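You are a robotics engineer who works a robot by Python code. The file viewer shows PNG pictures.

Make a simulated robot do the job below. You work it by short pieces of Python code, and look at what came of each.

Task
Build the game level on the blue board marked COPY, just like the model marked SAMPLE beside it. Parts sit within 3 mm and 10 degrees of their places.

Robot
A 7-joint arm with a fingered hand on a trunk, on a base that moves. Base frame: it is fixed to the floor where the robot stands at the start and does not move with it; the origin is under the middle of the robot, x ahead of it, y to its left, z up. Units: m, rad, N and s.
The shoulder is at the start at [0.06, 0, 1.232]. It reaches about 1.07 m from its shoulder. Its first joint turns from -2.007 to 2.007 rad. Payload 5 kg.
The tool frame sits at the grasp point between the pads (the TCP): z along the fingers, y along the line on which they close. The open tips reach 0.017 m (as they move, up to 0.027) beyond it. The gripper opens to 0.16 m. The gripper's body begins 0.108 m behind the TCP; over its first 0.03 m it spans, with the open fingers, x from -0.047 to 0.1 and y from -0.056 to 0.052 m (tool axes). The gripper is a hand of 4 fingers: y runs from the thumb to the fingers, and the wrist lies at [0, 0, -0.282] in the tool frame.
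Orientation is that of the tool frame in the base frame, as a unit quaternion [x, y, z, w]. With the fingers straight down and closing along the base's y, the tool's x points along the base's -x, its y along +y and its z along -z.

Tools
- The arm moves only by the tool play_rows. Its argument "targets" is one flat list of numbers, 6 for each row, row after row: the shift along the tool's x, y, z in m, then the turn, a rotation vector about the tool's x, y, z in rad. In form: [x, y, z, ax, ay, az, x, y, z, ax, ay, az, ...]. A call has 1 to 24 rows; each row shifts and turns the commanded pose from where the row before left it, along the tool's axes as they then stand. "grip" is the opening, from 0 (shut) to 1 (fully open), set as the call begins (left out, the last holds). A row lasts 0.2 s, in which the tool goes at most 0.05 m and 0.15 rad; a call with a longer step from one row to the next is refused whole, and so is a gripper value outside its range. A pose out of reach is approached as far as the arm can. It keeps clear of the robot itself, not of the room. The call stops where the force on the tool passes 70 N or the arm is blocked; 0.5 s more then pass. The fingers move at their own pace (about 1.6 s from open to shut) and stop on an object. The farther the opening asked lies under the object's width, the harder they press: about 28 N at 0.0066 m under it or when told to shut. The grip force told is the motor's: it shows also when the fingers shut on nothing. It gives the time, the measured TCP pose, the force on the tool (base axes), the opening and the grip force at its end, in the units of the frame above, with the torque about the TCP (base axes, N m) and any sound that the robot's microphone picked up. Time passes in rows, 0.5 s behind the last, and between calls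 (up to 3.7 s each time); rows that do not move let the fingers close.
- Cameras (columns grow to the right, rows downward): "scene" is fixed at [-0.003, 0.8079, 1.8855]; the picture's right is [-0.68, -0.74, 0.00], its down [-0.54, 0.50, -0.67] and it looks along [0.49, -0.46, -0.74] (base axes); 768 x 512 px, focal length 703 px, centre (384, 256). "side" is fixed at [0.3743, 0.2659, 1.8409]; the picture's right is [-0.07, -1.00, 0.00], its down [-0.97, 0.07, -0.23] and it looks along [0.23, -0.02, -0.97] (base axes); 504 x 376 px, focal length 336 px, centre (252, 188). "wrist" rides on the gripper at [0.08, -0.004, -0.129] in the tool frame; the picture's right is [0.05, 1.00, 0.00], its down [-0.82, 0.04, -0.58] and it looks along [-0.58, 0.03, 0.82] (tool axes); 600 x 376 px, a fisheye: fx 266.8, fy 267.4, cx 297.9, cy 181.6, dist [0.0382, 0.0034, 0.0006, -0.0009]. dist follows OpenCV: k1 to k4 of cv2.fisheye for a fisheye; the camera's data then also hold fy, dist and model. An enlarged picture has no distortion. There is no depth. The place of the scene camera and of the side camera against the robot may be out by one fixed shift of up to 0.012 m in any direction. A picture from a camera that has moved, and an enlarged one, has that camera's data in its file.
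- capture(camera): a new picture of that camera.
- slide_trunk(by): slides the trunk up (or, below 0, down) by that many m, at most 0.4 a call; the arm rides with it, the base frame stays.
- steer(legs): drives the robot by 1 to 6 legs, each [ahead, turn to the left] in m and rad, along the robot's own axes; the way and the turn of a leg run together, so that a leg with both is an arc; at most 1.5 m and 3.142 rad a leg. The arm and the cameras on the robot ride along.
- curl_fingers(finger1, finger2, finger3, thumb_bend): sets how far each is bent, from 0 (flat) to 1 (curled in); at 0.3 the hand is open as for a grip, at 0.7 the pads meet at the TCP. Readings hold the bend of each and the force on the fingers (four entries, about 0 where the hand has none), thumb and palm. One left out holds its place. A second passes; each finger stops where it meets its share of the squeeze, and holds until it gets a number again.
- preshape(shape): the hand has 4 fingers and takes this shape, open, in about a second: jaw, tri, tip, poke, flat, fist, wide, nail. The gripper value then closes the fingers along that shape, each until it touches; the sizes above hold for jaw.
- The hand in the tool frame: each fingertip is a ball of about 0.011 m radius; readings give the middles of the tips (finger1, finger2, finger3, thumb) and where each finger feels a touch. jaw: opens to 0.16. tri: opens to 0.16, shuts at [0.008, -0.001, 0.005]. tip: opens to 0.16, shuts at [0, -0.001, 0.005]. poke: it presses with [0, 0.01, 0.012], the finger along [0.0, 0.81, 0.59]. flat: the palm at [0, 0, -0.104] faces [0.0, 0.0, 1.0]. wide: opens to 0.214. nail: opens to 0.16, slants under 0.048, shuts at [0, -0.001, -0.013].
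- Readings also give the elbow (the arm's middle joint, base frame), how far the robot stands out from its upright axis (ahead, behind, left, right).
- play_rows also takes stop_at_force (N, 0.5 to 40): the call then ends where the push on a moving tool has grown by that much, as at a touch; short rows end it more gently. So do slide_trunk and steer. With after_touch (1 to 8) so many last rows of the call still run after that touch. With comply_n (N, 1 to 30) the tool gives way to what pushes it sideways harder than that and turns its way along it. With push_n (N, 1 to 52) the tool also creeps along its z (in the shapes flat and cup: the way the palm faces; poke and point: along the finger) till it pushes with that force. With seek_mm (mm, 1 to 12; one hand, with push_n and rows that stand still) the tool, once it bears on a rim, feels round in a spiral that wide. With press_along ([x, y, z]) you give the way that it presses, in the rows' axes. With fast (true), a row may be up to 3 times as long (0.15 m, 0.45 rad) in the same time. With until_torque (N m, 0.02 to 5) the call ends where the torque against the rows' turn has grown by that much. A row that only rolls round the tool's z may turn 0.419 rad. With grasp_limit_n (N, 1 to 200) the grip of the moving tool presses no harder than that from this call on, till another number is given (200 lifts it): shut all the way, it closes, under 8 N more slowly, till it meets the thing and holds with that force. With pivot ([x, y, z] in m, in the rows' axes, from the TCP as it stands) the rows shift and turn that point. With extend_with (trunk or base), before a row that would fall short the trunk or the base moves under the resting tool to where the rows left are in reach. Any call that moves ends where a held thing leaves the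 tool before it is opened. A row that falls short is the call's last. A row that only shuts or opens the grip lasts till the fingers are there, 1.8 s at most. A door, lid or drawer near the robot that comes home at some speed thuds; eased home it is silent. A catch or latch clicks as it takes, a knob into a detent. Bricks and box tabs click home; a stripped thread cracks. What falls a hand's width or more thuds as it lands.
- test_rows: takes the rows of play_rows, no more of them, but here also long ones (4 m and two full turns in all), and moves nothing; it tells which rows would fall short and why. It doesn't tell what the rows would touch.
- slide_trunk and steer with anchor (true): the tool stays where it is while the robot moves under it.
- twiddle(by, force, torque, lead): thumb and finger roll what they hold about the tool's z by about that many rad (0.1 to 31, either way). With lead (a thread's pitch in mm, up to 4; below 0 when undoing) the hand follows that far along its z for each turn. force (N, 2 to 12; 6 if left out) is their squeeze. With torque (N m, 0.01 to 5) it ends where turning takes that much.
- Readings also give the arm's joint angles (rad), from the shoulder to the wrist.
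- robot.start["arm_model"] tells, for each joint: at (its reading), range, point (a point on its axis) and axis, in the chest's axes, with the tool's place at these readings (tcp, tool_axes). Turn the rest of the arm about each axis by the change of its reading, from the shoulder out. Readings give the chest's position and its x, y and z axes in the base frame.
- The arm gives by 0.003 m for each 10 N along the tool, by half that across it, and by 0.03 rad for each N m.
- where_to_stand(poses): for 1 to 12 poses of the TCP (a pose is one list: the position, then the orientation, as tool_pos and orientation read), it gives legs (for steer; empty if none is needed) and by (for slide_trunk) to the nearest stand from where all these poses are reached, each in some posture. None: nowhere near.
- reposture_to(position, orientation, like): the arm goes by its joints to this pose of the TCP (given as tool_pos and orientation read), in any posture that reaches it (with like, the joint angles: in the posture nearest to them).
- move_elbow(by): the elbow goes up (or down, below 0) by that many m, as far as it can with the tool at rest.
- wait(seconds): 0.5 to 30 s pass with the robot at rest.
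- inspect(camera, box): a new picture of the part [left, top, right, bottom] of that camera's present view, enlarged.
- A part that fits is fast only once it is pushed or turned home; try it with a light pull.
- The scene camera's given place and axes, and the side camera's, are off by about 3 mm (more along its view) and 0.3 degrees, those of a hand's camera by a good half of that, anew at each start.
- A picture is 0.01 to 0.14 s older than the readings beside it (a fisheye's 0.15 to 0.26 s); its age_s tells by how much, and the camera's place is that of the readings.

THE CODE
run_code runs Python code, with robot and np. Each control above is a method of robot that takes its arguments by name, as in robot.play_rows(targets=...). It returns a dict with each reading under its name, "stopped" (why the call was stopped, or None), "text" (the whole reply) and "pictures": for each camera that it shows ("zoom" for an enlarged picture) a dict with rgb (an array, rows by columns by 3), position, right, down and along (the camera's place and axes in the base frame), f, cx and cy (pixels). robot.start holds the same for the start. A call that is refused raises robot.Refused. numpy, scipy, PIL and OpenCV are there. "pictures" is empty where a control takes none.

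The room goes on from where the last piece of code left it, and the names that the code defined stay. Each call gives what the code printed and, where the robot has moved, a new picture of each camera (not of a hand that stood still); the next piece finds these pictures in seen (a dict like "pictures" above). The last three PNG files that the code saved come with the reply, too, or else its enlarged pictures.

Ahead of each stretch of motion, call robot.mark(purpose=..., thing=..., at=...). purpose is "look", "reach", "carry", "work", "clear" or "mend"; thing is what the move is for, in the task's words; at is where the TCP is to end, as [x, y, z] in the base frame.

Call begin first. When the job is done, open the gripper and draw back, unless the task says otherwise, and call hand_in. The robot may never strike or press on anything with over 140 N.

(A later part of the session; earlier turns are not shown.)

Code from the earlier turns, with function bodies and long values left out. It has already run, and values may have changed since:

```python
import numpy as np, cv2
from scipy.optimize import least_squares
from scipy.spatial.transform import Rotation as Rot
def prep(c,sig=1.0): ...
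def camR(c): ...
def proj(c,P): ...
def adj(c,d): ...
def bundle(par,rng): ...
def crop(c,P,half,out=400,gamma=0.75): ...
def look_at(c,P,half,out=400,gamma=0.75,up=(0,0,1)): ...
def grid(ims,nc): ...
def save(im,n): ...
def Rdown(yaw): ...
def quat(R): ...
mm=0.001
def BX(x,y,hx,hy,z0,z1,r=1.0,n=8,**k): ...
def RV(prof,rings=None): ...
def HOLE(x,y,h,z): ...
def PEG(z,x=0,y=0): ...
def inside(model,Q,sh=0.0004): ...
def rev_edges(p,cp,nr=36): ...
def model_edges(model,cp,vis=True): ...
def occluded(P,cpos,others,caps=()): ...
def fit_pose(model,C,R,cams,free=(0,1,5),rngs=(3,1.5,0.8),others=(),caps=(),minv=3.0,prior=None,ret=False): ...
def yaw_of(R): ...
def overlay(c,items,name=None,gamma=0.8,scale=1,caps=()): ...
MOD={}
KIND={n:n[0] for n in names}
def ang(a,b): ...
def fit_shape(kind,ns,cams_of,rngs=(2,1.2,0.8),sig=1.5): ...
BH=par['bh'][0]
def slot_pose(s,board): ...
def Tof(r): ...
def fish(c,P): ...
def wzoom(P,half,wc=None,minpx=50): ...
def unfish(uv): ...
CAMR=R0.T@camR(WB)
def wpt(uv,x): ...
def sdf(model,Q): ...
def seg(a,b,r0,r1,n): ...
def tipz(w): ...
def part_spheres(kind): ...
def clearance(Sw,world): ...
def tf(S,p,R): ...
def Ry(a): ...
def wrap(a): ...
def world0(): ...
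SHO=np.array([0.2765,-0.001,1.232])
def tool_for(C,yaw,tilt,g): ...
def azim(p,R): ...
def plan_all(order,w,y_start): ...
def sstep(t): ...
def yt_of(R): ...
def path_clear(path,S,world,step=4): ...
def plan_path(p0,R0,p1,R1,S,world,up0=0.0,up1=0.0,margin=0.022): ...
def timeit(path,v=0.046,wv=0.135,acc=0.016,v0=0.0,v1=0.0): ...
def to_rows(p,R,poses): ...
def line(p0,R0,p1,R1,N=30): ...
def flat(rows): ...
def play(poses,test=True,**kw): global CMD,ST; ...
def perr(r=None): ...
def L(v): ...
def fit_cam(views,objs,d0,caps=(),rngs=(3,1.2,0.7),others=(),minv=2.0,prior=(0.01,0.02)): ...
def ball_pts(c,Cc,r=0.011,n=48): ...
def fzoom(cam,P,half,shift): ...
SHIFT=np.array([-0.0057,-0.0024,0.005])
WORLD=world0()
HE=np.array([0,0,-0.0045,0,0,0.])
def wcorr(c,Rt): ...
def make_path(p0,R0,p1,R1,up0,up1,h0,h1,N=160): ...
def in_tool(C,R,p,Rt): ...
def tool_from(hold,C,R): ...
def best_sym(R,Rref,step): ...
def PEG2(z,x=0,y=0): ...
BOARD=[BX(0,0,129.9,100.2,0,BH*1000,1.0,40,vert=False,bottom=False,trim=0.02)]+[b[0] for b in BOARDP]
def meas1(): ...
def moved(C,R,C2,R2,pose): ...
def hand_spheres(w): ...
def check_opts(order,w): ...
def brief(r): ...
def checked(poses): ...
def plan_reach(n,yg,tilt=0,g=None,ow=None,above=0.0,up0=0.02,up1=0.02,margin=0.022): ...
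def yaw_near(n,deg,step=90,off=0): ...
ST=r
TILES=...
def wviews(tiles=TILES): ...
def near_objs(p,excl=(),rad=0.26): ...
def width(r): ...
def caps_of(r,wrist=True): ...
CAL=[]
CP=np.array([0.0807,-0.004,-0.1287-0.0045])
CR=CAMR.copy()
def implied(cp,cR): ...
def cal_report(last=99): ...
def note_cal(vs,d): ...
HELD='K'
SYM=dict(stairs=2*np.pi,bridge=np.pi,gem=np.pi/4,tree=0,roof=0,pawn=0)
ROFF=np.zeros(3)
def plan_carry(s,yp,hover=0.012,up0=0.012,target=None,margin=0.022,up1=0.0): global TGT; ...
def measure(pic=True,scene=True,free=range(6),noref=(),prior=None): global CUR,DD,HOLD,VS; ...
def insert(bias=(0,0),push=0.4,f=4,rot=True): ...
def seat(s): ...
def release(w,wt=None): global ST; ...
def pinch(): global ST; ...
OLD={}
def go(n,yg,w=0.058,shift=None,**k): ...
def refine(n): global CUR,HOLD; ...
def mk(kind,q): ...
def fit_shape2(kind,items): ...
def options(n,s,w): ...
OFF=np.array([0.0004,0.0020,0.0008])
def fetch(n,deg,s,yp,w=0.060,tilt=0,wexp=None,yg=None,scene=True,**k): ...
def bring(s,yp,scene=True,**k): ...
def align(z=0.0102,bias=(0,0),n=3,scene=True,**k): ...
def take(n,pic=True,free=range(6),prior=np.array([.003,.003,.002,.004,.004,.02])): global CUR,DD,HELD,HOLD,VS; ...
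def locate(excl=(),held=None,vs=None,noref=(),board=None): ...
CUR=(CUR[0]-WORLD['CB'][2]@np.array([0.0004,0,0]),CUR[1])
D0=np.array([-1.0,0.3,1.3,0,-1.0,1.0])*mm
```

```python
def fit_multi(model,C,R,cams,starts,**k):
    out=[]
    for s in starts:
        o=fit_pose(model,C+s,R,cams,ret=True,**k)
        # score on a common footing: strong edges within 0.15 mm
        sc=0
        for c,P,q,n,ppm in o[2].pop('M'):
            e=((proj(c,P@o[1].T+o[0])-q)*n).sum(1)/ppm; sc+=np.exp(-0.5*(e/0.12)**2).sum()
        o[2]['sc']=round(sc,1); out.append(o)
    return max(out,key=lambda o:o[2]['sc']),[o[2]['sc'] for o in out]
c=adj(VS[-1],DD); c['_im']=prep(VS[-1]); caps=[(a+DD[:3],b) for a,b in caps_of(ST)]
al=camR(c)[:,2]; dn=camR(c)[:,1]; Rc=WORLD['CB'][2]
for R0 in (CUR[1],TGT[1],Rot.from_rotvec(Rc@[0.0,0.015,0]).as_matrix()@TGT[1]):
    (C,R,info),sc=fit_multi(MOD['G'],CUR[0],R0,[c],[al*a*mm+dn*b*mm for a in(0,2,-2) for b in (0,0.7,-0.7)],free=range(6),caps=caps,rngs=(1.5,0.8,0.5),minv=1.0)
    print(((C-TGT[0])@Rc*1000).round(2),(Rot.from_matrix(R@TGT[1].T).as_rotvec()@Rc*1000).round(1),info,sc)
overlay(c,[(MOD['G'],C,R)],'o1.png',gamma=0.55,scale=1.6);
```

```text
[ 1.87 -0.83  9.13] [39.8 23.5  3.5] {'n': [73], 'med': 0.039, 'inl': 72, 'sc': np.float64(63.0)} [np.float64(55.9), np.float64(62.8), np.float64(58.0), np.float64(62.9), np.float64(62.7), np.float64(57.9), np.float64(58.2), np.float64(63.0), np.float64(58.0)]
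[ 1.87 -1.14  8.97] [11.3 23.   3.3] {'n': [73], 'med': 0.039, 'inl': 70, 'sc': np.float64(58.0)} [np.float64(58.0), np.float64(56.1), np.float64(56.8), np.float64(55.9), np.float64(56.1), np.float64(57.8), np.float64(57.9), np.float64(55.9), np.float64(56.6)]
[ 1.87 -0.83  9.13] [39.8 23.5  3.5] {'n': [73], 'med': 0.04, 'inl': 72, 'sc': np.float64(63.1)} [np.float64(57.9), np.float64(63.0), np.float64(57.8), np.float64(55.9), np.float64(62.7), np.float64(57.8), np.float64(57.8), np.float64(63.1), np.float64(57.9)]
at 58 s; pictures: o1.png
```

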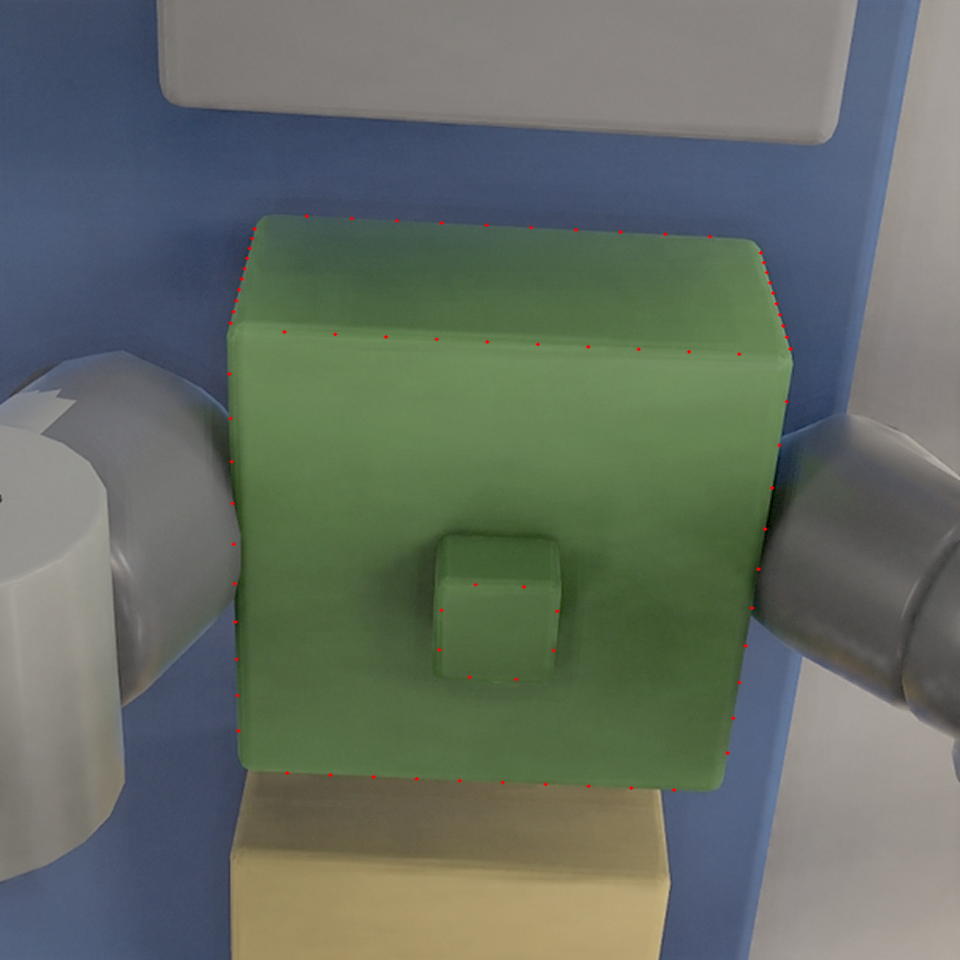

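```python
CUR=(C,R); HOLD=in_tool(C,R,*implied(c['position'],camR(c))); print(HOLD[0],Rot.from_matrix(HOLD[1]).as_euler('xyz',degrees=True))
def take(n,pic=True,free=(0,1,2,5)):
    "pose of the pinched part in the hand"
    global HOLD,HELD,VS,DD,CUR
    HELD=KIND[n]; p,Rt=Tof(ST); vs=wviews(TILES if HELD=='bridge' else TILES[-1:]); ob=list(near_objs(p,[n]).values()); caps=caps_of(ST)
    C0,R0=WORLD[n][1:]; ym=(ST['fingertips'][1][1]+ST['fingertips'][3][1])/2
    Cg=C0+[0,0,-0.0015]; Cg=Cg+Rt[:,1]*(ym+0.001-(Cg-p)@Rt[:,1])
    if not SYM.get(HELD,1) or HELD=='gem': free=(0,1,2)
    (C,R,info),sc=fit_multi(MOD[HELD],Cg,R0,vs,[Rt[:,0]*a*mm for a in(0,1.5,-1.5,3,-3)],free=free,caps=caps,others=ob,rngs=(2,1.2,0.7),minv=1.2)
    VS,DD=vs,np.zeros(6)
    HOLD=in_tool(C,R,*implied(vs[-1]['position'],camR(vs[-1]))); CUR=(C,R)
    print('moved',((C-C0)*1000).round(1),(Rot.from_matrix(R@R0.T).as_rotvec()*1000).round(0),info,'hold',(HOLD[0]*1000).round(1))
    im=overlay(vs[-1],[(MOD[HELD],C,R)],gamma=0.7,scale=0.7); save(im if pic else im[:8,:8],'o1.png')
    OLD[n]=WORLD.pop(n); return info
ALLV=[]
def measure(pic=True,scene=True,free=None,noref=(),relocate=True):
    "pose of the held part against its place"
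    global HOLD,CUR,VS,DD
    p,Rt=Tof(ST); Cb,Rb=p+Rt@HOLD[0],Rt@HOLD[1]; Rc=WORLD['CB'][2]; Cs,Rs=TGT; m=MOD[HELD]
    if relocate:
        vs,d,info=locate(held=(m,Cb,Rb),noref=noref); VS,DD=vs,d; print('cam',(d*1000).round(1),info['inl'],info['n'],info['med'])
    vs,d=VS,DD
    pi,Ri=note_cal(vs,d); Cb,Rb=pi+Ri@HOLD[0],Ri@HOLD[1]
    caps=[(a+d[:3],b) for a,b in caps_of(ST)]; ob=list(near_objs(p).values())
    cams=[]
    for c0 in ([vs[-1]] if HELD!='bridge' else vs): c=adj(c0,d); c['_im']=prep(c0); cams.append(c)
    if free is None: free=range(6) if SYM.get(HELD,1) and HELD!='gem' else range(5)
    starts=[np.zeros(3),Ri[:,1]*0.0015,Ri[:,0]*0.001,-Ri[:,0]*0.001,-Ri[:,1]*0.0015]
    (C,R,info),sc=fit_multi(m,Cb,Rb,cams,starts,free=free,caps=caps,others=ob,rngs=(1.5,0.8,0.5),minv=1.2)
    H=in_tool(C,R,pi,Ri); print('slip',((H[0]-HOLD[0])*1000).round(1),(Rot.from_matrix(H[1]@HOLD[1].T).as_rotvec()*1000).round(0),'hold',(H[0]*1000).round(1)); HOLD=H
    print('WRIST uvz',((C-Cs)@Rc*1000).round(2),'rot',(Rot.from_matrix(R@Rs.T).as_rotvec()@Rc*1000).round(1),info)
    ims=[overlay(adj(vs[-1],d),ob+[(m,C,R)],gamma=0.7,scale=0.8)]
    if scene:
        zs=fzoom('scene',C+[0,0,0.01],0.06,SHIFT); cs=caps_of(ST,False)
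        try:
            C3,R3,info=fit_pose(m,C,R,[zs],free=(0,1),rngs=(1.5,1.0,0.7),minv=1.5,caps=cs[:28]+cs[45:],others=ob,prior=np.array([.002]*3+[1]*3)); print('SCENE uvz',((C3-Cs)@Rc*1000).round(2),info)
        except Exception as e: print('scene fit failed',e)
        ims.append(overlay(look_at(zs,C+[0,0,0.015],0.055,480,1.0),ob+[(m,C,R)],gamma=0.7))
    save(np.hstack(ims) if pic else np.zeros((8,8,3),np.uint8),'o1.png')
    CUR=(C,R); return C,R
align(scene=False)
```

```text
[-0.0024  0.0033  0.0233] [-179.5692    0.4572   89.9453]
t 59.7 [0.511, 0.2713, 0.8046] err mm [ 1.4  0.4 -0.3] mrad [ 2.2 -0.8 -2.9] w 0.1446 F [0.31, 0.21, -0.37] bend [0.0, 0.59, 0.0, 0.63] ff [0.1, 5.3, 0.0, 0.0, 5.4, 0.0] q [-1.473, 0.935, -0.614, 2.316, 1.464, 0.557, 0.276]  
starts [(252, 280), (252, 280), (134, 188), (146, 196), (252, 280)]
cam [ 2.4 -0.1  0.8  0.1  7.   3. ] 252 280 0.08
slip [-0.  0.  0.] [-3. -0. -1.] hold [-2.4  3.4 23.3]
WRIST uvz [ 0.18 -0.17  9.62] rot [ 6.4 -3.7 -2.8] {'n': [74], 'med': 0.025, 'inl': 72, 'sc': np.float64(63.0)}
at 60 s; pictures: scene, wrist, side, o1.png
```

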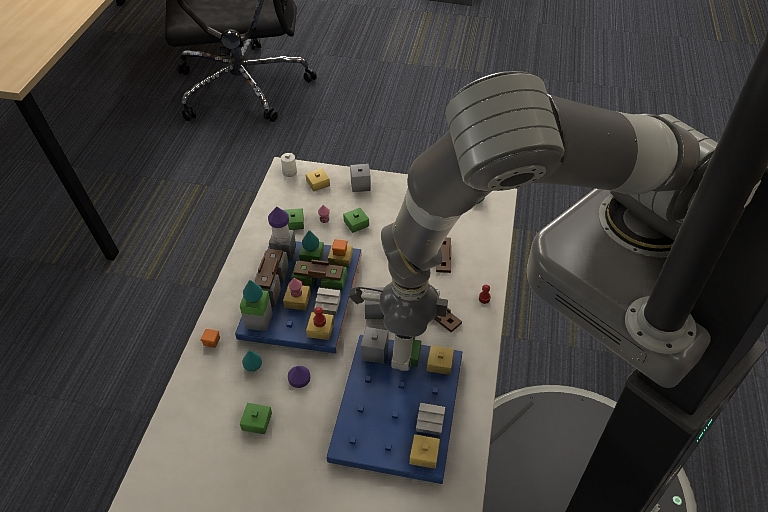

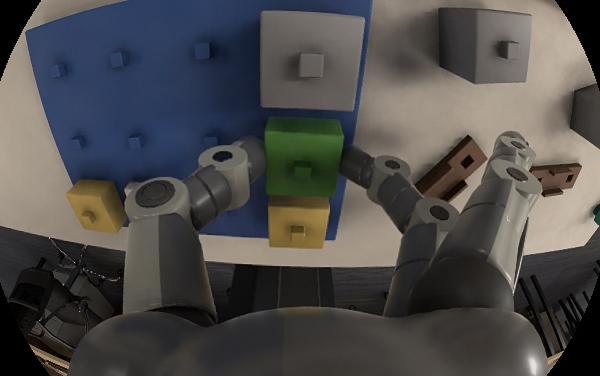

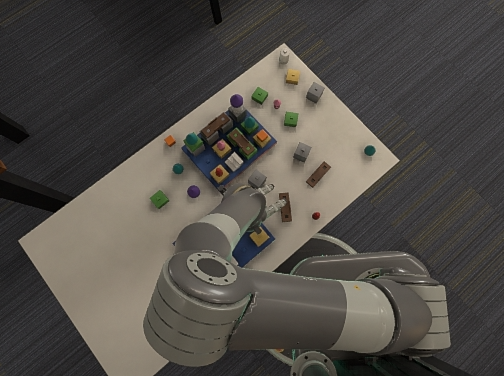

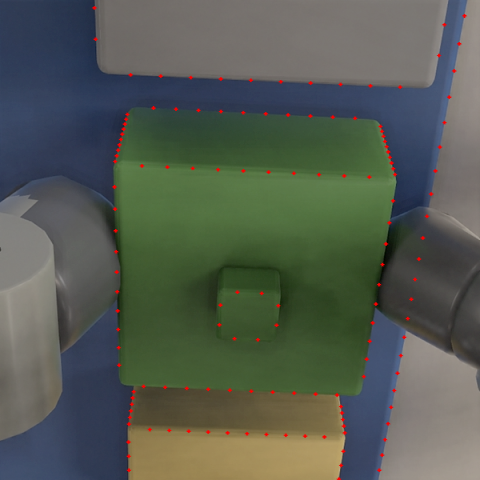

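```python
insert(); measure(scene=False); cal_report(1)
```

```text
t 61.4 [0.5113, 0.2731, 0.7947] err mm [ 1.5  2.  -0.2] mrad [-2.8 -3.7 -3.9] w 0.1445 F [-0.54, -0.54, 0.52] bend [0.0, 0.59, 0.0, 0.63] ff [0.0, 5.5, 0.1, 0.0, 5.3, 0.1] q [-1.461, 0.963, -0.6, 2.297, 1.471, 0.56, 0.274]  
starts [(278, 318), (278, 318), (171, 229), (180, 229)]
cam [ 2.1 -0.7  0.6  2.2  7.4  3.3] 278 318 0.08
slip [-0.   0.1 -0.1] [ 0.  2. -1.] hold [-2.4  3.5 23.2]
WRIST uvz [ 0.01  0.23 -0.04] rot [ 1.3 -4.2 -0.3] {'n': [61], 'med': 0.027, 'inl': 57, 'sc': np.float64(46.4)}
yaw  -54 [0.512 0.273 0.796] vs cmd [2.4 1.7 1.1] [-2.7  6.8 -1. ] vs meas [ 0.9 -0.2  1.3] [ 0.1 10.6  2.9]
at 61 s; pictures: scene, wrist, side, o1.png
```

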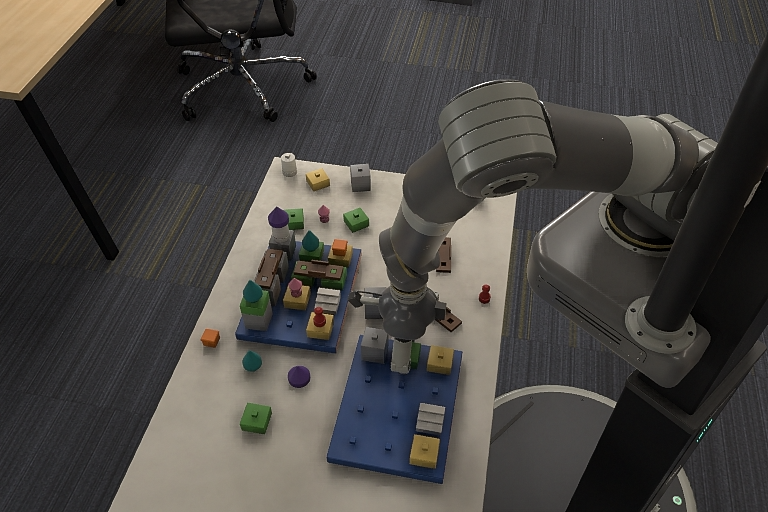

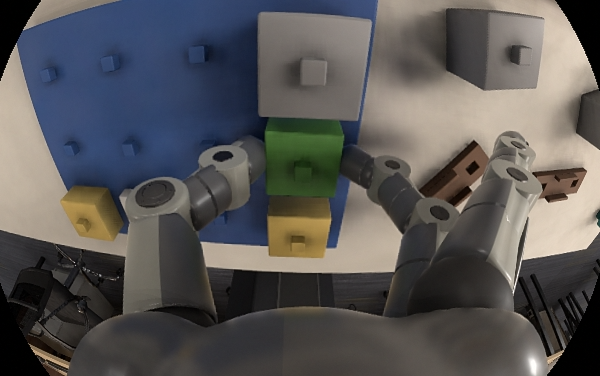

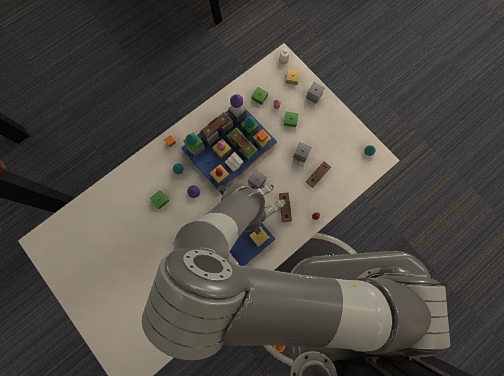

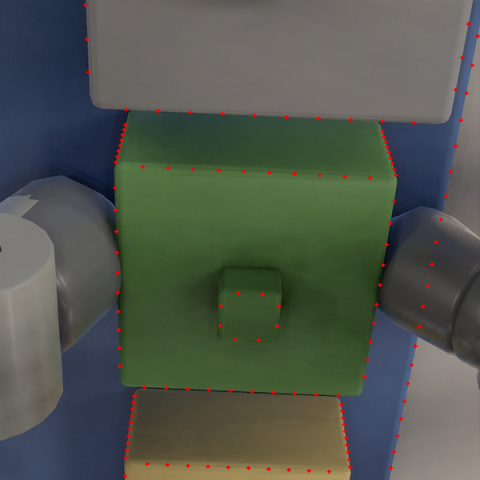

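```python
seat('g13')
def recal():
    global CP,CR,HE,D0,OFF,ROFF
    cal=[c for c in CAL if np.linalg.norm(c['cp']-(c['meas'][0]+c['meas'][1]@CP))<0.0045]
    def res(x):
        r=[]
        for c in cal:
            p,R=c['meas']; Rc_=Rot.from_rotvec(x[9:12]).as_matrix()@R@Rot.from_rotvec(x[3:6]).as_matrix()@CAMR
            r.append((p+x[6:9]+R@(np.array([0.0807,-0.004,-0.1332])+x[:3])-c['cp'])/0.0007); r.append(Rot.from_matrix(Rc_@c['cR'].T).as_rotvec()/0.002)
        r.append(x[:3]/[0.002,0.002,1e-5]); r.append(x[3:6]/0.004); r.append(x[9:12]/0.002)
        return np.concatenate(r)
    s=least_squares(res,np.zeros(12),loss='soft_l1',x_scale=0.001); x=s.x; print(len(cal),(x*1000).round(1),np.std(s.fun))
    CP=np.array([0.0807,-0.004,-0.1332])+x[:3]; CR=Rot.from_rotvec(x[3:6]).as_matrix()@CAMR
    HE=np.r_[x[:3]+[0,0,-0.0045],x[3:6]]; D0=x[6:12].copy()
recal(); cal_report()
```

```text
16 [ 1.5  0.2  0.   2.5 -5.6 -1.2 -0.2 -0.1  0.9  1.   1.7  0.2] 1.0637583507139392
yaw   32 [ 0.561 -0.005  0.834] vs cmd [0.3 1.  0.9] [-6.4  5.3  0.5] vs meas [-0.9  0.3  0.9] [-0.2  4.2 -1.4]
yaw   32 [ 0.563 -0.008  0.769] vs cmd [0.3 0.4 1.5] [-4.2  2.3  2.9] vs meas [-0.5 -1.4  0.3] [-1.6 -1.4  1.1]
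yaw   36 [0.461 0.235 0.812] vs cmd [0.3 1.9 0.3] [6.3 0.5 3.6] vs meas [-0.7  0.   1.3] [ 0.9 -1.2 -1.5]
yaw   36 [0.461 0.231 0.802] vs cmd [0.8 1.5 0.6] [ 4.8  1.2 -1.3] vs meas [-0.6 -0.7  0.6] [ 3.9 -1.5  0.8]
yaw   78 [ 0.799 -0.034  0.796] vs cmd [ 1.9 -0.5  0.6] [-6.1 -2.4 -0.6] vs meas [ 0.6 -0.5  0.8] [-3.7  1.4 -0.3]
yaw  125 [0.563 0.305 0.83 ] vs cmd [0.6 2.4 0. ] [-2.3  6.  -5.4] vs meas [-1.5  0.8  0.6] [-0.8  3.   0.7]
yaw  126 [0.565 0.305 0.818] vs cmd [1.1 2.7 0.4] [-1.7  4.1 -3.4] vs meas [-0.6  1.   1.2] [ 0.3  2.  -0.5]
yaw   43 [ 0.683 -0.115  0.771] vs cmd [ 2.1 -0.4  0.9] [-4.3 -3.   4.3] vs meas [ 0.9 -1.4  1.1] [-1.7 -2.   2.1]
yaw   36 [0.39  0.33  0.804] vs cmd [ 0.9  2.6 -0.4] [ 5.7 -0.6 -1.1] vs meas [-0.5  0.9  0.9] [ 0.8 -1.4  0.3]
yaw   36 [0.389 0.327 0.794] vs cmd [0.9 2.2 0.2] [ 3.2  0.8 -0.9] vs meas [ 0.1 -0.5  0.1] [ 2.6 -1.1 -0.9]
yaw   52 [0.698 0.584 0.772] vs cmd [ 2.5  4.3 -1.3] [-12.1  14.3  -2.5] vs meas [ 1.   2.7 -1.1] [-8.3 13.   3.1]
yaw   34 [0.351 0.384 0.807] vs cmd [1.3 2.9 0.7] [1.8 4.2 1.3] vs meas [-1.   0.9  1.9] [ 5.2  2.5 -3.4]
yaw   36 [0.35  0.382 0.805] vs cmd [1.1 2.7 1. ] [1.4 9.1 1.2] vs meas [-0.7 -0.   1. ] [ 3.5  7.6 -0.3]
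yaw   36 [0.35  0.381 0.795] vs cmd [1.5 2.7 1.4] [9.  6.3 0.2] vs meas [-1.4  0.2  1. ] [ 5.   6.  -0.6]
yaw  -54 [0.512 0.269 0.805] vs cmd [1.9 1.2 1.1] [-0.3  8.3  3.2] vs meas [-0.2  0.3 -0.5] [2.2 3.8 3.2]
yaw  -54 [0.511 0.272 0.805] vs cmd [1.7 0.9 0.4] [ 2.6  2.5 -0.7] vs meas [0.3 0.5 0.8] [0.5 3.3 2.2]
yaw  -54 [0.512 0.272 0.796] vs cmd [1.8 1.2 0.7] [-1.4  0.8 -2.2] vs meas [ 0.3 -0.7  0.9] [1.4 4.5 1.7]
at 61 s; pictures: none, as the robot has not moved
```

```python
def set_off(p):
    global OFF
    OFF=np.array([0.0013+0.001*(p[0]>0.66),np.clip(0.007*p[1],-0.0005,0.0028),0.0006])
_pr,_pc=plan_reach,plan_carry
def plan_reach(n,*a,**k):
    set_off(WORLD[n][1]); return _pr(n,*a,**k)
def plan_carry(s,*a,**k):
    set_off(slot_pose(s,WORLD['CB'][1:])[0]); return _pc(s,*a,**k)
fetch('K1',-36,'k20',36)
```

```text
reach K1 h (0.07, 0.1) rows 16 zmax 0.879 end clearance (np.float64(0.04483708393800138), 'G2')
open [-0.0004, 0.0406, 0.0073] [-0.0006, -0.0429, 0.0035] [0.0, 0.0, 0.0, 0.1, 0.0, 0.0]
t 66.2 [0.9519, -0.001, 0.7922] err mm [ 1.9  0.5 -2.5] mrad [ 1.8  0.9 -5.9] w 0.1579 F [-0.5, -0.1, -0.8] bend [0.0, 0.55, 0.0, 0.55] ff [0.0, 0.0, 0.1, 0.0, 0.1, 0.1] q [-0.394, 1.347, -0.728, 1.183, 0.635, 1.101, -0.141]  
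t 67.2 [0.952, -0.0006, 0.7926] err mm [ 2.   0.9 -2.1] mrad [ 0.9 -1.8 -5.9] w 0.1461 F [-0.01, 0.04, 0.02] bend [0.0, 0.59, 0.0, 0.62] ff [0.0, 4.7, 0.1, 0.0, 5.0, 0.0] q [-0.394, 1.346, -0.728, 1.187, 0.637, 1.098, -0.141]  
[-0.0001, 0.0324, 0.005] [0.0003, -0.0309, 0.0048] [None, [-0.0005, 0.0236, 0.0058], None, [-0.0002, -0.0206, 0.0055]]
moved [-1.   0.1 -1.5] [0. 0. 2.] {'n': [61], 'med': 0.079, 'inl': 50, 'sc': np.float64(39.4)} hold [-1.1  1.9 44.5]
carry k20 yaw 35.5 h (0.07, 0.14) rows 20 zmax 0.902 seat clearance (np.float64(0.024859484026144536), 'CB', np.int64(14))
t 72.0 [0.4513, 0.456, 0.8289] err mm [2.4 2.5 0.1] mrad [-0.9  3.9 -3.8] w 0.1453 F [-0.05, 0.21, -0.75] bend [0.0, 0.59, 0.0, 0.62] ff [0.0, 5.1, 0.0, 0.0, 5.2, 0.0] q [-1.578, 0.89, -0.436, 1.953, 0.654, 0.555, -0.201]  
starts [(312, 405), (315, 407), (224, 324), (314, 407), (265, 377)]
cam [ 0.2  1.6  1.5 -0.  -0.2 -0.6] 315 407 0.107
slip [0.2 0.9 0.2] [-3.  2.  4.] hold [-0.9  2.7 44.8]
WRIST uvz [-0.44  1.28 11.69] rot [-0.8  1.6 -8.9] {'n': [74], 'med': 0.029, 'inl': 70, 'sc': np.float64(61.0)}
SCENE uvz [-0.47  1.35 11.69] {'n': [74], 'med': 0.069, 'inl': 69}
yaw   35 [0.451 0.457 0.829] vs cmd [1.6 3.3 0.5] [-2.2  2.6 -4.5] vs meas [-0.8  0.8  0.4] [-1.3 -1.3 -0.8]
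at 72 s; pictures: scene, wrist, side, o1.png
```

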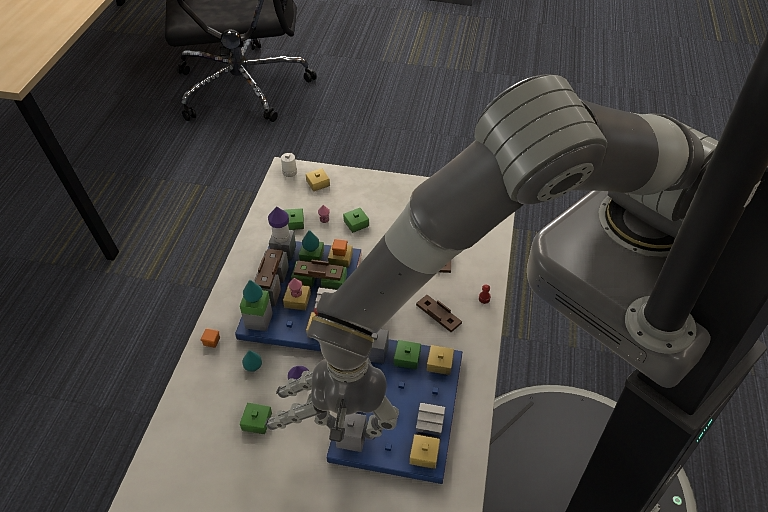

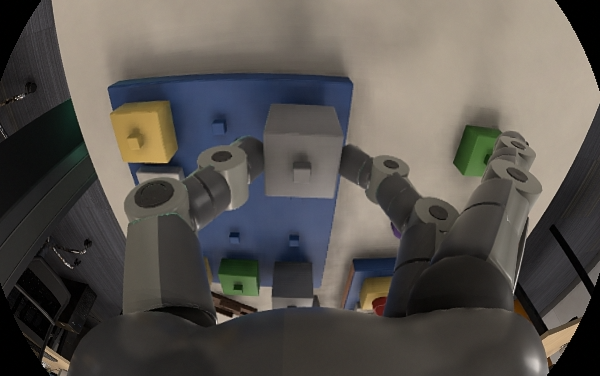

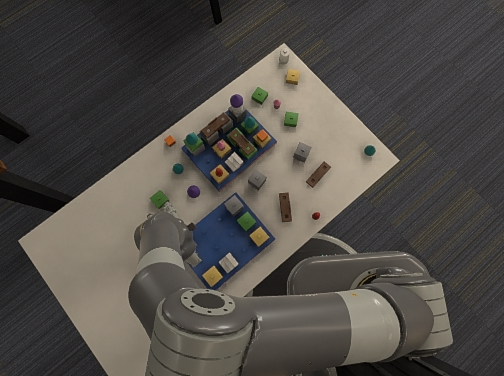

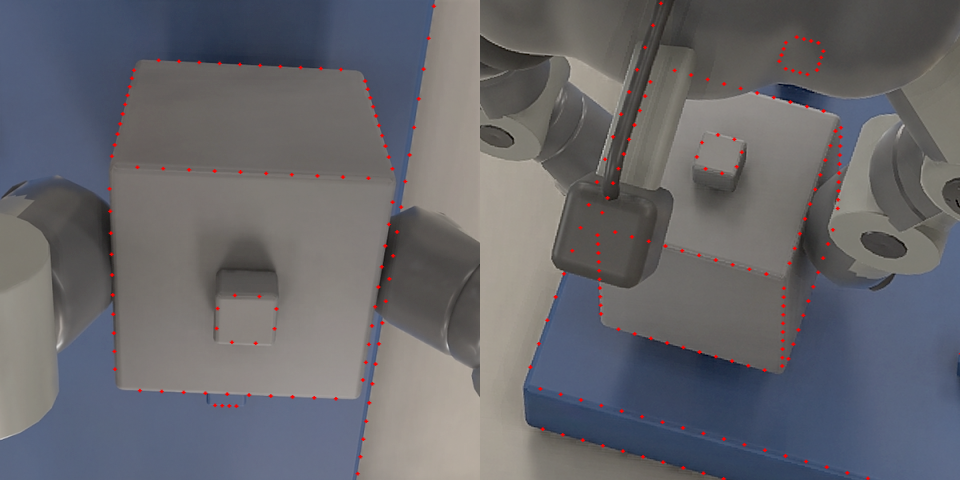

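```python
def put(s,bias=(0,0),tol=0.9,**k):
    r=insert(bias=bias,**k); measure(scene=False)
    dz=(CUR[0]-TGT[0])[2]*1000
    assert dz<tol and not (r['stopped'] and dz>0.6),'not seated'
    seat(s); print('SEATED',s)
put('k20')
fetch('Y1',74,'y11',126,tilt=-5,scene=False)
```

```text
t 73.8 [0.4501, 0.4545, 0.8167] err mm [2.  2.1 0. ] mrad [-0.1  1.  -2.8] w 0.1453 F [-0.21, 0.1, -1.02] bend [0.0, 0.59, 0.0, 0.62] ff [0.0, 5.1, 0.0, 0.0, 5.1, 0.0] q [-1.56, 0.913, -0.414, 1.946, 0.67, 0.529, -0.213]  
cam [ 0.1  0.9  0.7 -1.2  1.4 -1.7] 287 357 0.095
slip [-0. -0.  0.] [ 0. -0.  0.] hold [-0.9  2.7 44.8]
WRIST uvz [ 0.39  0.22 -0.56] rot [-2.5  1.8 -0.4] {'n': [74], 'med': 0.033, 'inl': 73, 'sc': np.float64(62.3)}
SEATED k20
reach Y1 h (0.19, 0.19) rows 22 zmax 0.959 end clearance (np.float64(0.02659821145362838), 'G1')
open [0.0002, 0.041, 0.0061] [-0.0002, -0.0422, 0.0045] [0.0, 0.0, 0.0, 0.1, 0.1, 0.0]
t 79.7 [1.0252, 0.069, 0.7728] err mm [ 0.8  0.7 -0.4] mrad [0.1 2.5 2.9] w 0.1578 F [0.6, 0.0, -0.8] bend [0.0, 0.55, 0.0, 0.55] ff [0.0, 0.0, 0.0, 0.1, 0.0, 0.0] q [-0.251, 1.44, -0.375, 0.794, 0.157, 1.035, -1.634]  
t 80.7 [1.0255, 0.0686, 0.7726] err mm [ 1.1  0.3 -0.6] mrad [2.2 2.2 1. ] w 0.1464 F [-0.18, 0.16, 0.04] bend [0.0, 0.59, 0.0, 0.62] ff [0.1, 4.9, 0.1, 0.0, 4.8, 0.0] q [-0.251, 1.438, -0.374, 0.798, 0.159, 1.031, -1.634]  
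[-0.0003, 0.0321, 0.005] [0.0001, -0.0311, 0.0051] [None, [0.0, 0.0241, 0.0061], None, [-0.0003, -0.0208, 0.0056]]
moved [-3.1  2.1 -0.2] [0. 0. 8.] {'n': [74], 'med': 0.025, 'inl': 72, 'sc': np.float64(61.5)} hold [ 2.6  0.9 23.2]
PATH: margin short by -0.012683899876270539
carry y11 yaw 125.6 h (0.19, 0.19) rows 21 zmax 0.939 seat clearance (np.float64(0.006410954427456431), 'CB', np.int64(0))
t 85.6 [0.4411, 0.3667, 0.8084] err mm [2.9 0.4 0.8] mrad [-0.2  2.1 -2.9] w 0.1454 F [0.1, 0.2, -0.44] bend [0.0, 0.59, 0.0, 0.62] ff [0.1, 5.2, 0.0, 0.1, 5.2, 0.0] q [-1.257, 0.791, -0.075, 2.255, 0.325, 0.031, -1.321]  
cam [-1.6  0.6  0.7  4.1 -0.8 -2.3] 405 504 0.149
slip [-0.3  1.7 -0. ] [-1. -2.  2.] hold [ 2.3  2.6 23.2]
WRIST uvz [-0.35 -0.37 12.66] rot [ 0.3  3.5 -8.6] {'n': [71], 'med': 0.031, 'inl': 65, 'sc': np.float64(57.1)}
yaw  125 [0.44  0.367 0.809] vs cmd [1.6 1.1 1.2] [ 1.1  3.2 -6.6] vs meas [-1.3  0.7  0.4] [ 1.3  1.1 -3.7]
at 86 s; pictures: scene, wrist, side, o1.png
```

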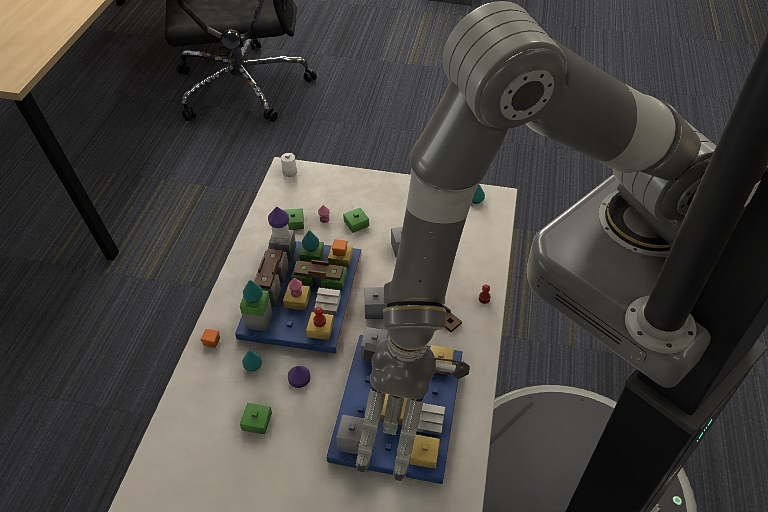

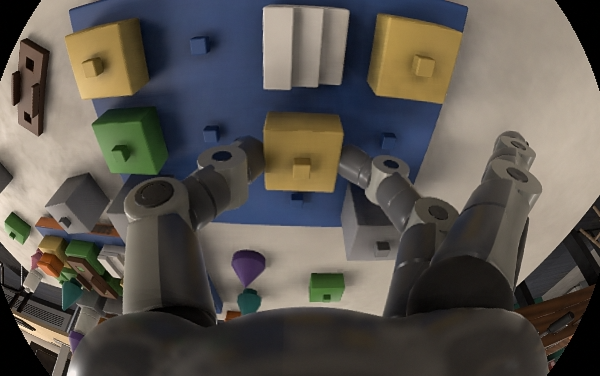

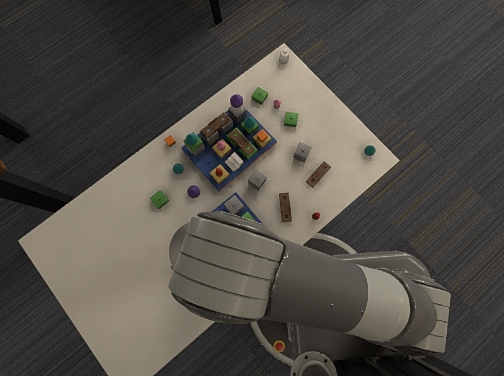

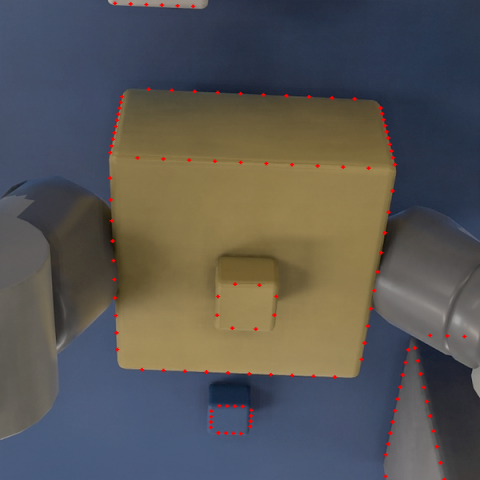

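```python
def check_world(ns,cam='scene',verbose=True):
    "shift of things against their expected places, by a fixed camera"
    out={}
    for n in ns:
        m,C,R=WORLD[n]; z=fzoom(cam,C+[0,0,0.02],0.05,SHIFT); ob=[o for k_,o in near_objs(C,[n],0.15).items()]
        try: C2,R2,info=fit_pose(m,C,R,[z],free=(0,1),rngs=(2,1,0.7),others=ob,minv=1.5); out[n]=((C2-C)@WORLD['CB'][2]*1000)[:2].round(1),info['inl'],info['n'][0]
        except Exception as e: out[n]=str(e)
    if verbose: print(out)
    return out
check_world(['S_roof','S_tower','S_t13','S_chest','S_bf','S_t20','gem','G1','G2','tower'])
def plan_path(p0,R0,p1,R1,S,world,up0=0.0,up1=0.0,margin=0.022):
    best=None
    c0=clearance(tf(S,p0,R0),world)[0]; c1=clearance(tf(S,p1,R1),world)[0]
    hs=[0.0,0.02,0.04,0.07,0.10,0.14,0.19,0.25]
    cand=[(h0,h1,sd) for h0 in hs for h1 in hs for sd in(0,0.05,0.1,-0.05) if (h0>0 or up0==0) and h1>0]
    cand.sort(key=lambda h:h[0]**2+h[1]**2+(1.6*h[2])**2)
    dirn=(p1-p0)*[1,1,0]; nrm=np.array([-dirn[1],dirn[0],0])/max(np.linalg.norm(dirn),1e-6)
    if nrm@(SHO-p0)<0: nrm=-nrm
    for h0,h1,sd in cand:
        global SIDE
        SIDE=nrm*sd
        path=make_path(p0,R0,p1,R1,up0,up1,h0,h1); pp=path[::4]; worst=1; o=np.argsort(abs(np.arange(len(pp))-LASTBAD[0]))
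        for i in o:
            p,R=pp[i]
            a=np.linalg.norm((p-p0)[:2])+0.1*np.linalg.norm(R-R0); b=np.linalg.norm((p-p1)[:2])+0.1*np.linalg.norm(R-R1)
            need=min(margin,max(c0,0)-0.002+a*0.8 if a>0.0005 else -1,max(c1,0)-0.002+b*0.8 if b>0.0005 else -1)
            worst=min(worst,clearance(tf(S,p,R),world)[0]-need)
            if worst<0 and best is not None and worst<best[0]: LASTBAD[0]=i; break
        if best is None or worst>best[0]: best=(worst,path,h0,h1,sd)
        if worst>=0: break
    if best[0]<-0.003: raise RuntimeError('PATH: margin short by %.4f'%best[0])
    return best[1],best
LASTBAD=[20]; SIDE=np.zeros(3)
def _mp(p0,R0,p1,R1,up0,up1,h0,h1,N=160):
    y0,e0=yt_of(R0); y1,e1=yt_of(R1)
    a0=azim(p0,R0)[0]; a1=azim(p1,R1)[0]; y0=a0+wrap(y0-a0); y1=a1+wrap(y1-a1)
    Z=np.array([0,0,1.]); a=p0+Z*up0; d=p1+Z*up1; b=a+Z*h0; c=d+Z*h1
    out=[(p0+Z*up0*t,R0) for t in np.linspace(0,1,12,endpoint=False)] if up0>0 else []
    t=np.linspace(0,1,N); s=sstep(t); T=t[:,None]
    P=a*(1-T)**3+3*b*T*(1-T)**2+3*c*T*T*(1-T)+d*T**3+SIDE*(4*s*(1-s))[:,None]
    E=Rot.from_rotvec(e0+(e1-e0)*s[:,None]).as_matrix(); Y=Rot.from_euler('z',(y0+(y1-y0)*s)[:,None]).as_matrix()@Rdown(0)
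    out+=list(zip(P,Y@E))
    if up1>0: out+=[(d-Z*up1*t,R1) for t in np.linspace(0,1,13)[1:]]
    return out
save(np.zeros((8,8,3),np.uint8),'o1.png')
```

```text
{'S_roof': (array([0.7, 0.6]), 45, 67), 'S_tower': (array([0.4, 0.5]), 47, 62), 'S_t13': (array([0.4, 0.5]), 63, 67), 'S_chest': (array([0.4, 0.4]), 47, 63), 'S_bf': (array([0.2, 0.3]), 120, 178), 'S_t20': (array([0.3, 0.7]), 57, 65), 'gem': (array([-0.,  0.]), 80, 101), 'G1': (array([-0.1, -0. ]), 51, 71), 'G2': (array([-0.1, -0.1]), 83, 97), 'tower': (array([-0.1, -0.1]), 101, 113)}
at 86 s; pictures: o1.png
```

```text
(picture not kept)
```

```python
robot.mark(purpose='carry',thing='yellow block',at=L(tool_from(HOLD,*TGT)[0]))
put('y11')
fetch('G2',-14,'g12',36,scene=True)
```

```text
t 87.6 [0.4411, 0.3672, 0.7954] err mm [2.4 0.9 0.8] mrad [ 3.9  6.3 -5.1] w 0.1453 F [1.18, -1.13, -0.1] bend [0.0, 0.59, 0.0, 0.62] ff [0.1, 4.9, 0.0, 0.0, 6.0, 0.0] q [-1.244, 0.827, -0.063, 2.238, 0.323, 0.005, -1.318]  
cam [ 0.1 -0.3  1.2  2.5  0.6 -1.6] 391 498 0.138
slip [ 0.  -0.3 -0. ] [ 4.  2. -0.] hold [ 2.3  2.3 23.2]
WRIST uvz [-0.15  0.47 -0.14] rot [-1.4  0.  -0.6] {'n': [71], 'med': 0.036, 'inl': 66, 'sc': np.float64(57.8)}
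SEATED y11
reach G2 h (0.1, 0.1, 0.05) rows 23 zmax 0.880 end clearance (np.float64(0.032025512115179955), 'gem')
open [0.0001, 0.0407, 0.0054] [0.0, -0.0428, 0.0039] [0.0, 0.1, 0.0, 0.0, 0.1, 0.1]
t 93.8 [0.861, 0.0889, 0.7721] err mm [ 0.8 -1.1 -1.1] mrad [-1.2  1.6  0.5] w 0.1582 F [-0.3, -0.1, -0.4] bend [0.0, 0.55, 0.0, 0.55] ff [0.1, 0.1, 0.0, 0.1, 0.1, 0.0] q [-0.588, 1.22, -0.618, 1.531, 0.747, 0.84, -0.463]  
t 94.8 [0.8609, 0.0892, 0.7721] err mm [ 0.7 -0.8 -1.1] mrad [0.  0.  0.5] w 0.146 F [-0.02, 0.14, 0.12] bend [0.0, 0.59, 0.0, 0.62] ff [0.0, 5.1, 0.0, 0.0, 5.1, 0.0] q [-0.588, 1.218, -0.618, 1.532, 0.749, 0.838, -0.463]  
[0.0001, 0.033, 0.0062] [0.0003, -0.0296, 0.0054] [None, [-0.0002, 0.0239, 0.0065], None, [0.0012, -0.0207, 0.005]]
moved [-0.4 -0.2 -1.9] [0. 0. 6.] {'n': [70], 'med': 0.056, 'inl': 69, 'sc': np.float64(56.3)} hold [ 1.3  0.9 22.8]
carry g12 yaw 35.7 h (0.07, 0.19, 0) rows 16 zmax 0.902 seat clearance (np.float64(0.005775023357462137), 'k23_', np.int64(43))
t 98.7 [0.4754, 0.3147, 0.8062] err mm [ 1.5 -0.5 -0.9] mrad [-5.8  2.5 -4.4] w 0.1455 F [0.1, 0.34, -0.57] bend [0.0, 0.59, 0.0, 0.62] ff [0.1, 5.0, 0.1, 0.0, 5.0, 0.0] q [-1.197, 0.798, -0.19, 2.274, 0.972, 0.183, -0.616]  
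cam [ 0.4 -1.   2.4  3.   3.4 -1.2] 429 533 0.127
slip [ 0.2  1.8 -0.1] [-8. -4. -0.] hold [ 1.5  2.7 22.7]
WRIST uvz [ 1.37  0.49 12.17] rot [ 2.7 -0.9 -3.3] {'n': [72], 'med': 0.027, 'inl': 66, 'sc': np.float64(59.0)}
SCENE uvz [ 0.83  0.69 12.17] {'n': [78], 'med': 0.083, 'inl': 77}
yaw   36 [0.475 0.315 0.808] vs cmd [1.3 0.2 0.7] [-0.8  5.9 -3.8] vs meas [-0.2  0.7  1.5] [5.  3.3 0.6]
at 99 s; pictures: scene, wrist, side, o1.png
```

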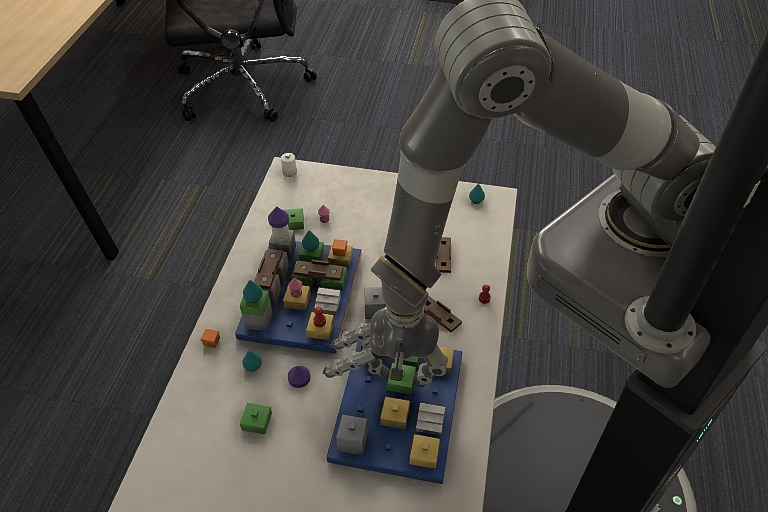

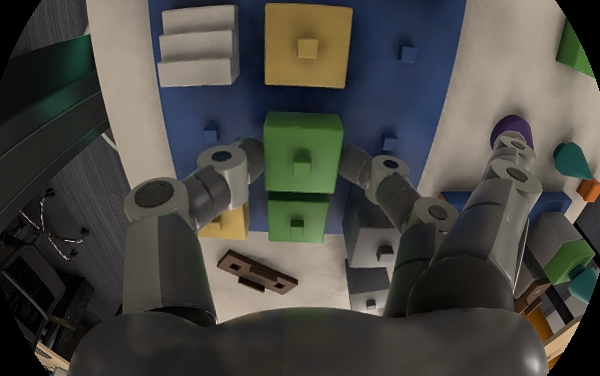

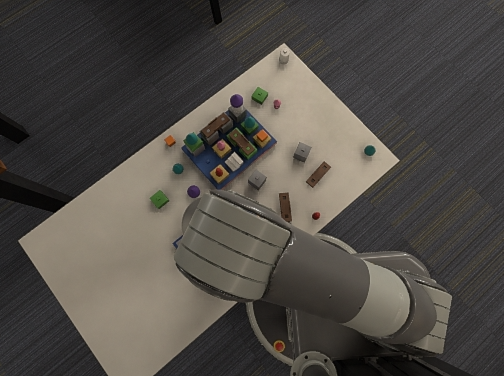

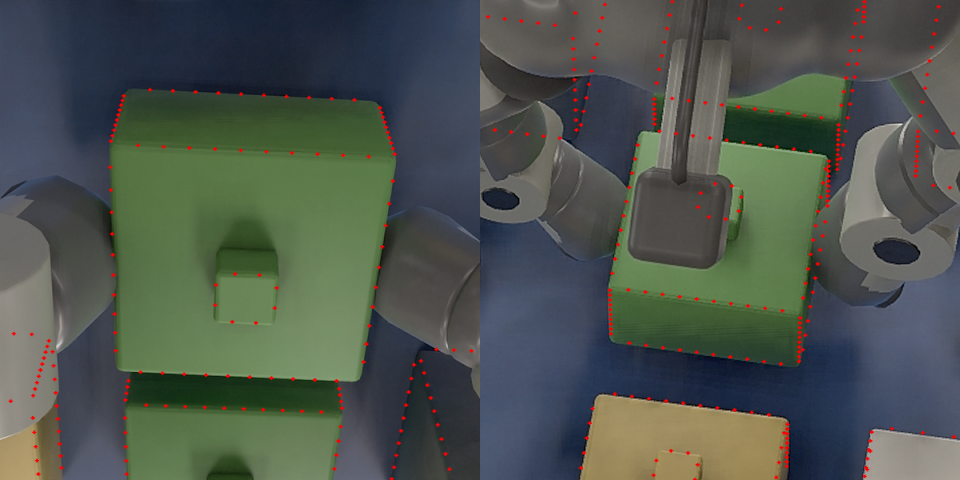

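```python
put('g12',bias=(0.2,-0.1))
poses,pg=go('G3',yaw_near('G3',127),w=0.06,g=(0.0096,0.0238),above=0.055)
print(pg, clearance(tf(hand_spheres(0.16)[0],pg,poses[-1][1]),WORLD))
release(0.060)
robot.mark(purpose='reach',thing='green block',at=L(pg-[0,0,0.055]))
r=play(poses,test=False); brief(r)
r=robot.preshape(shape='nail'); ST=r; brief(r); print(r['fingertips'])
```

```text
t 100.7 [0.4741, 0.3169, 0.7947] err mm [1.3 1.1 0.2] mrad [-3.1 -1.1  1.3] w 0.1456 F [0.18, -0.68, -0.23] bend [0.0, 0.59, 0.0, 0.62] ff [0.0, 4.9, 0.0, 0.0, 5.5, 0.0] q [-1.164, 0.827, -0.15, 2.258, 0.988, 0.148, -0.627]  
starts [(440, 571), (441, 569), (417, 546), (440, 572), (425, 577)]
cam [ 0.9  0.9  1.1  4.5  4.7 -1.2] 441 569 0.131
slip [-0.3 -0.1  0. ] [  1. -15.   0.] hold [ 1.2  2.6 22.7]
WRIST uvz [-0.03  0.38  0.61] rot [  1.2 -16.3   3.9] {'n': [72], 'med': 0.025, 'inl': 70, 'sc': np.float64(61.9)}
SEATED g12
reach G3 h (0.07, 0.02, 0) rows 16 zmax 0.858 end clearance (np.float64(0.0706636299918545), 'tree2')
[0.6077 0.5507 0.8351] (np.float64(0.04079403943131364), 'tree2', np.int64(14))
open [0.0004, 0.0396, 0.0064] [-0.0005, -0.0421, 0.0045] [0.0, 0.0, 0.0, 0.1, 0.0, 0.1]
t 105.4 [0.6075, 0.548, 0.834] err mm [ 1.1  0.1 -0.5] mrad [-3.8  5.1 -0.6] w 0.1579 F [-0.9, 0.0, 0.7] bend [0.0, 0.55, 0.0, 0.55] ff [0.0, 0.0, 0.0, 0.0, 0.1, 0.0] q [-1.141, 1.061, -0.175, 1.381, 0.012, 0.845, -1.559]  
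t 106.3 [0.6077, 0.5483, 0.8336] err mm [ 1.3  0.4 -0.9] mrad [-5.7  4.4 -3.1] w 0.1599 F [0.0, 0.1, -0.3] bend [0.01, 0.3, 0.01, 0.31] ff [0.1, 0.1, 0.1, 0.1, 0.0, 0.0] q [-1.141, 1.061, -0.175, 1.381, 0.012, 0.843, -1.557]  
[[0.0303, 0.1251, -0.0147], [0.0003, 0.09, 0.0068], [-0.0301, 0.125, -0.0147], [-0.0005, -0.0899, 0.0061]]
at 106 s; pictures: scene, wrist, side, o1.png
```

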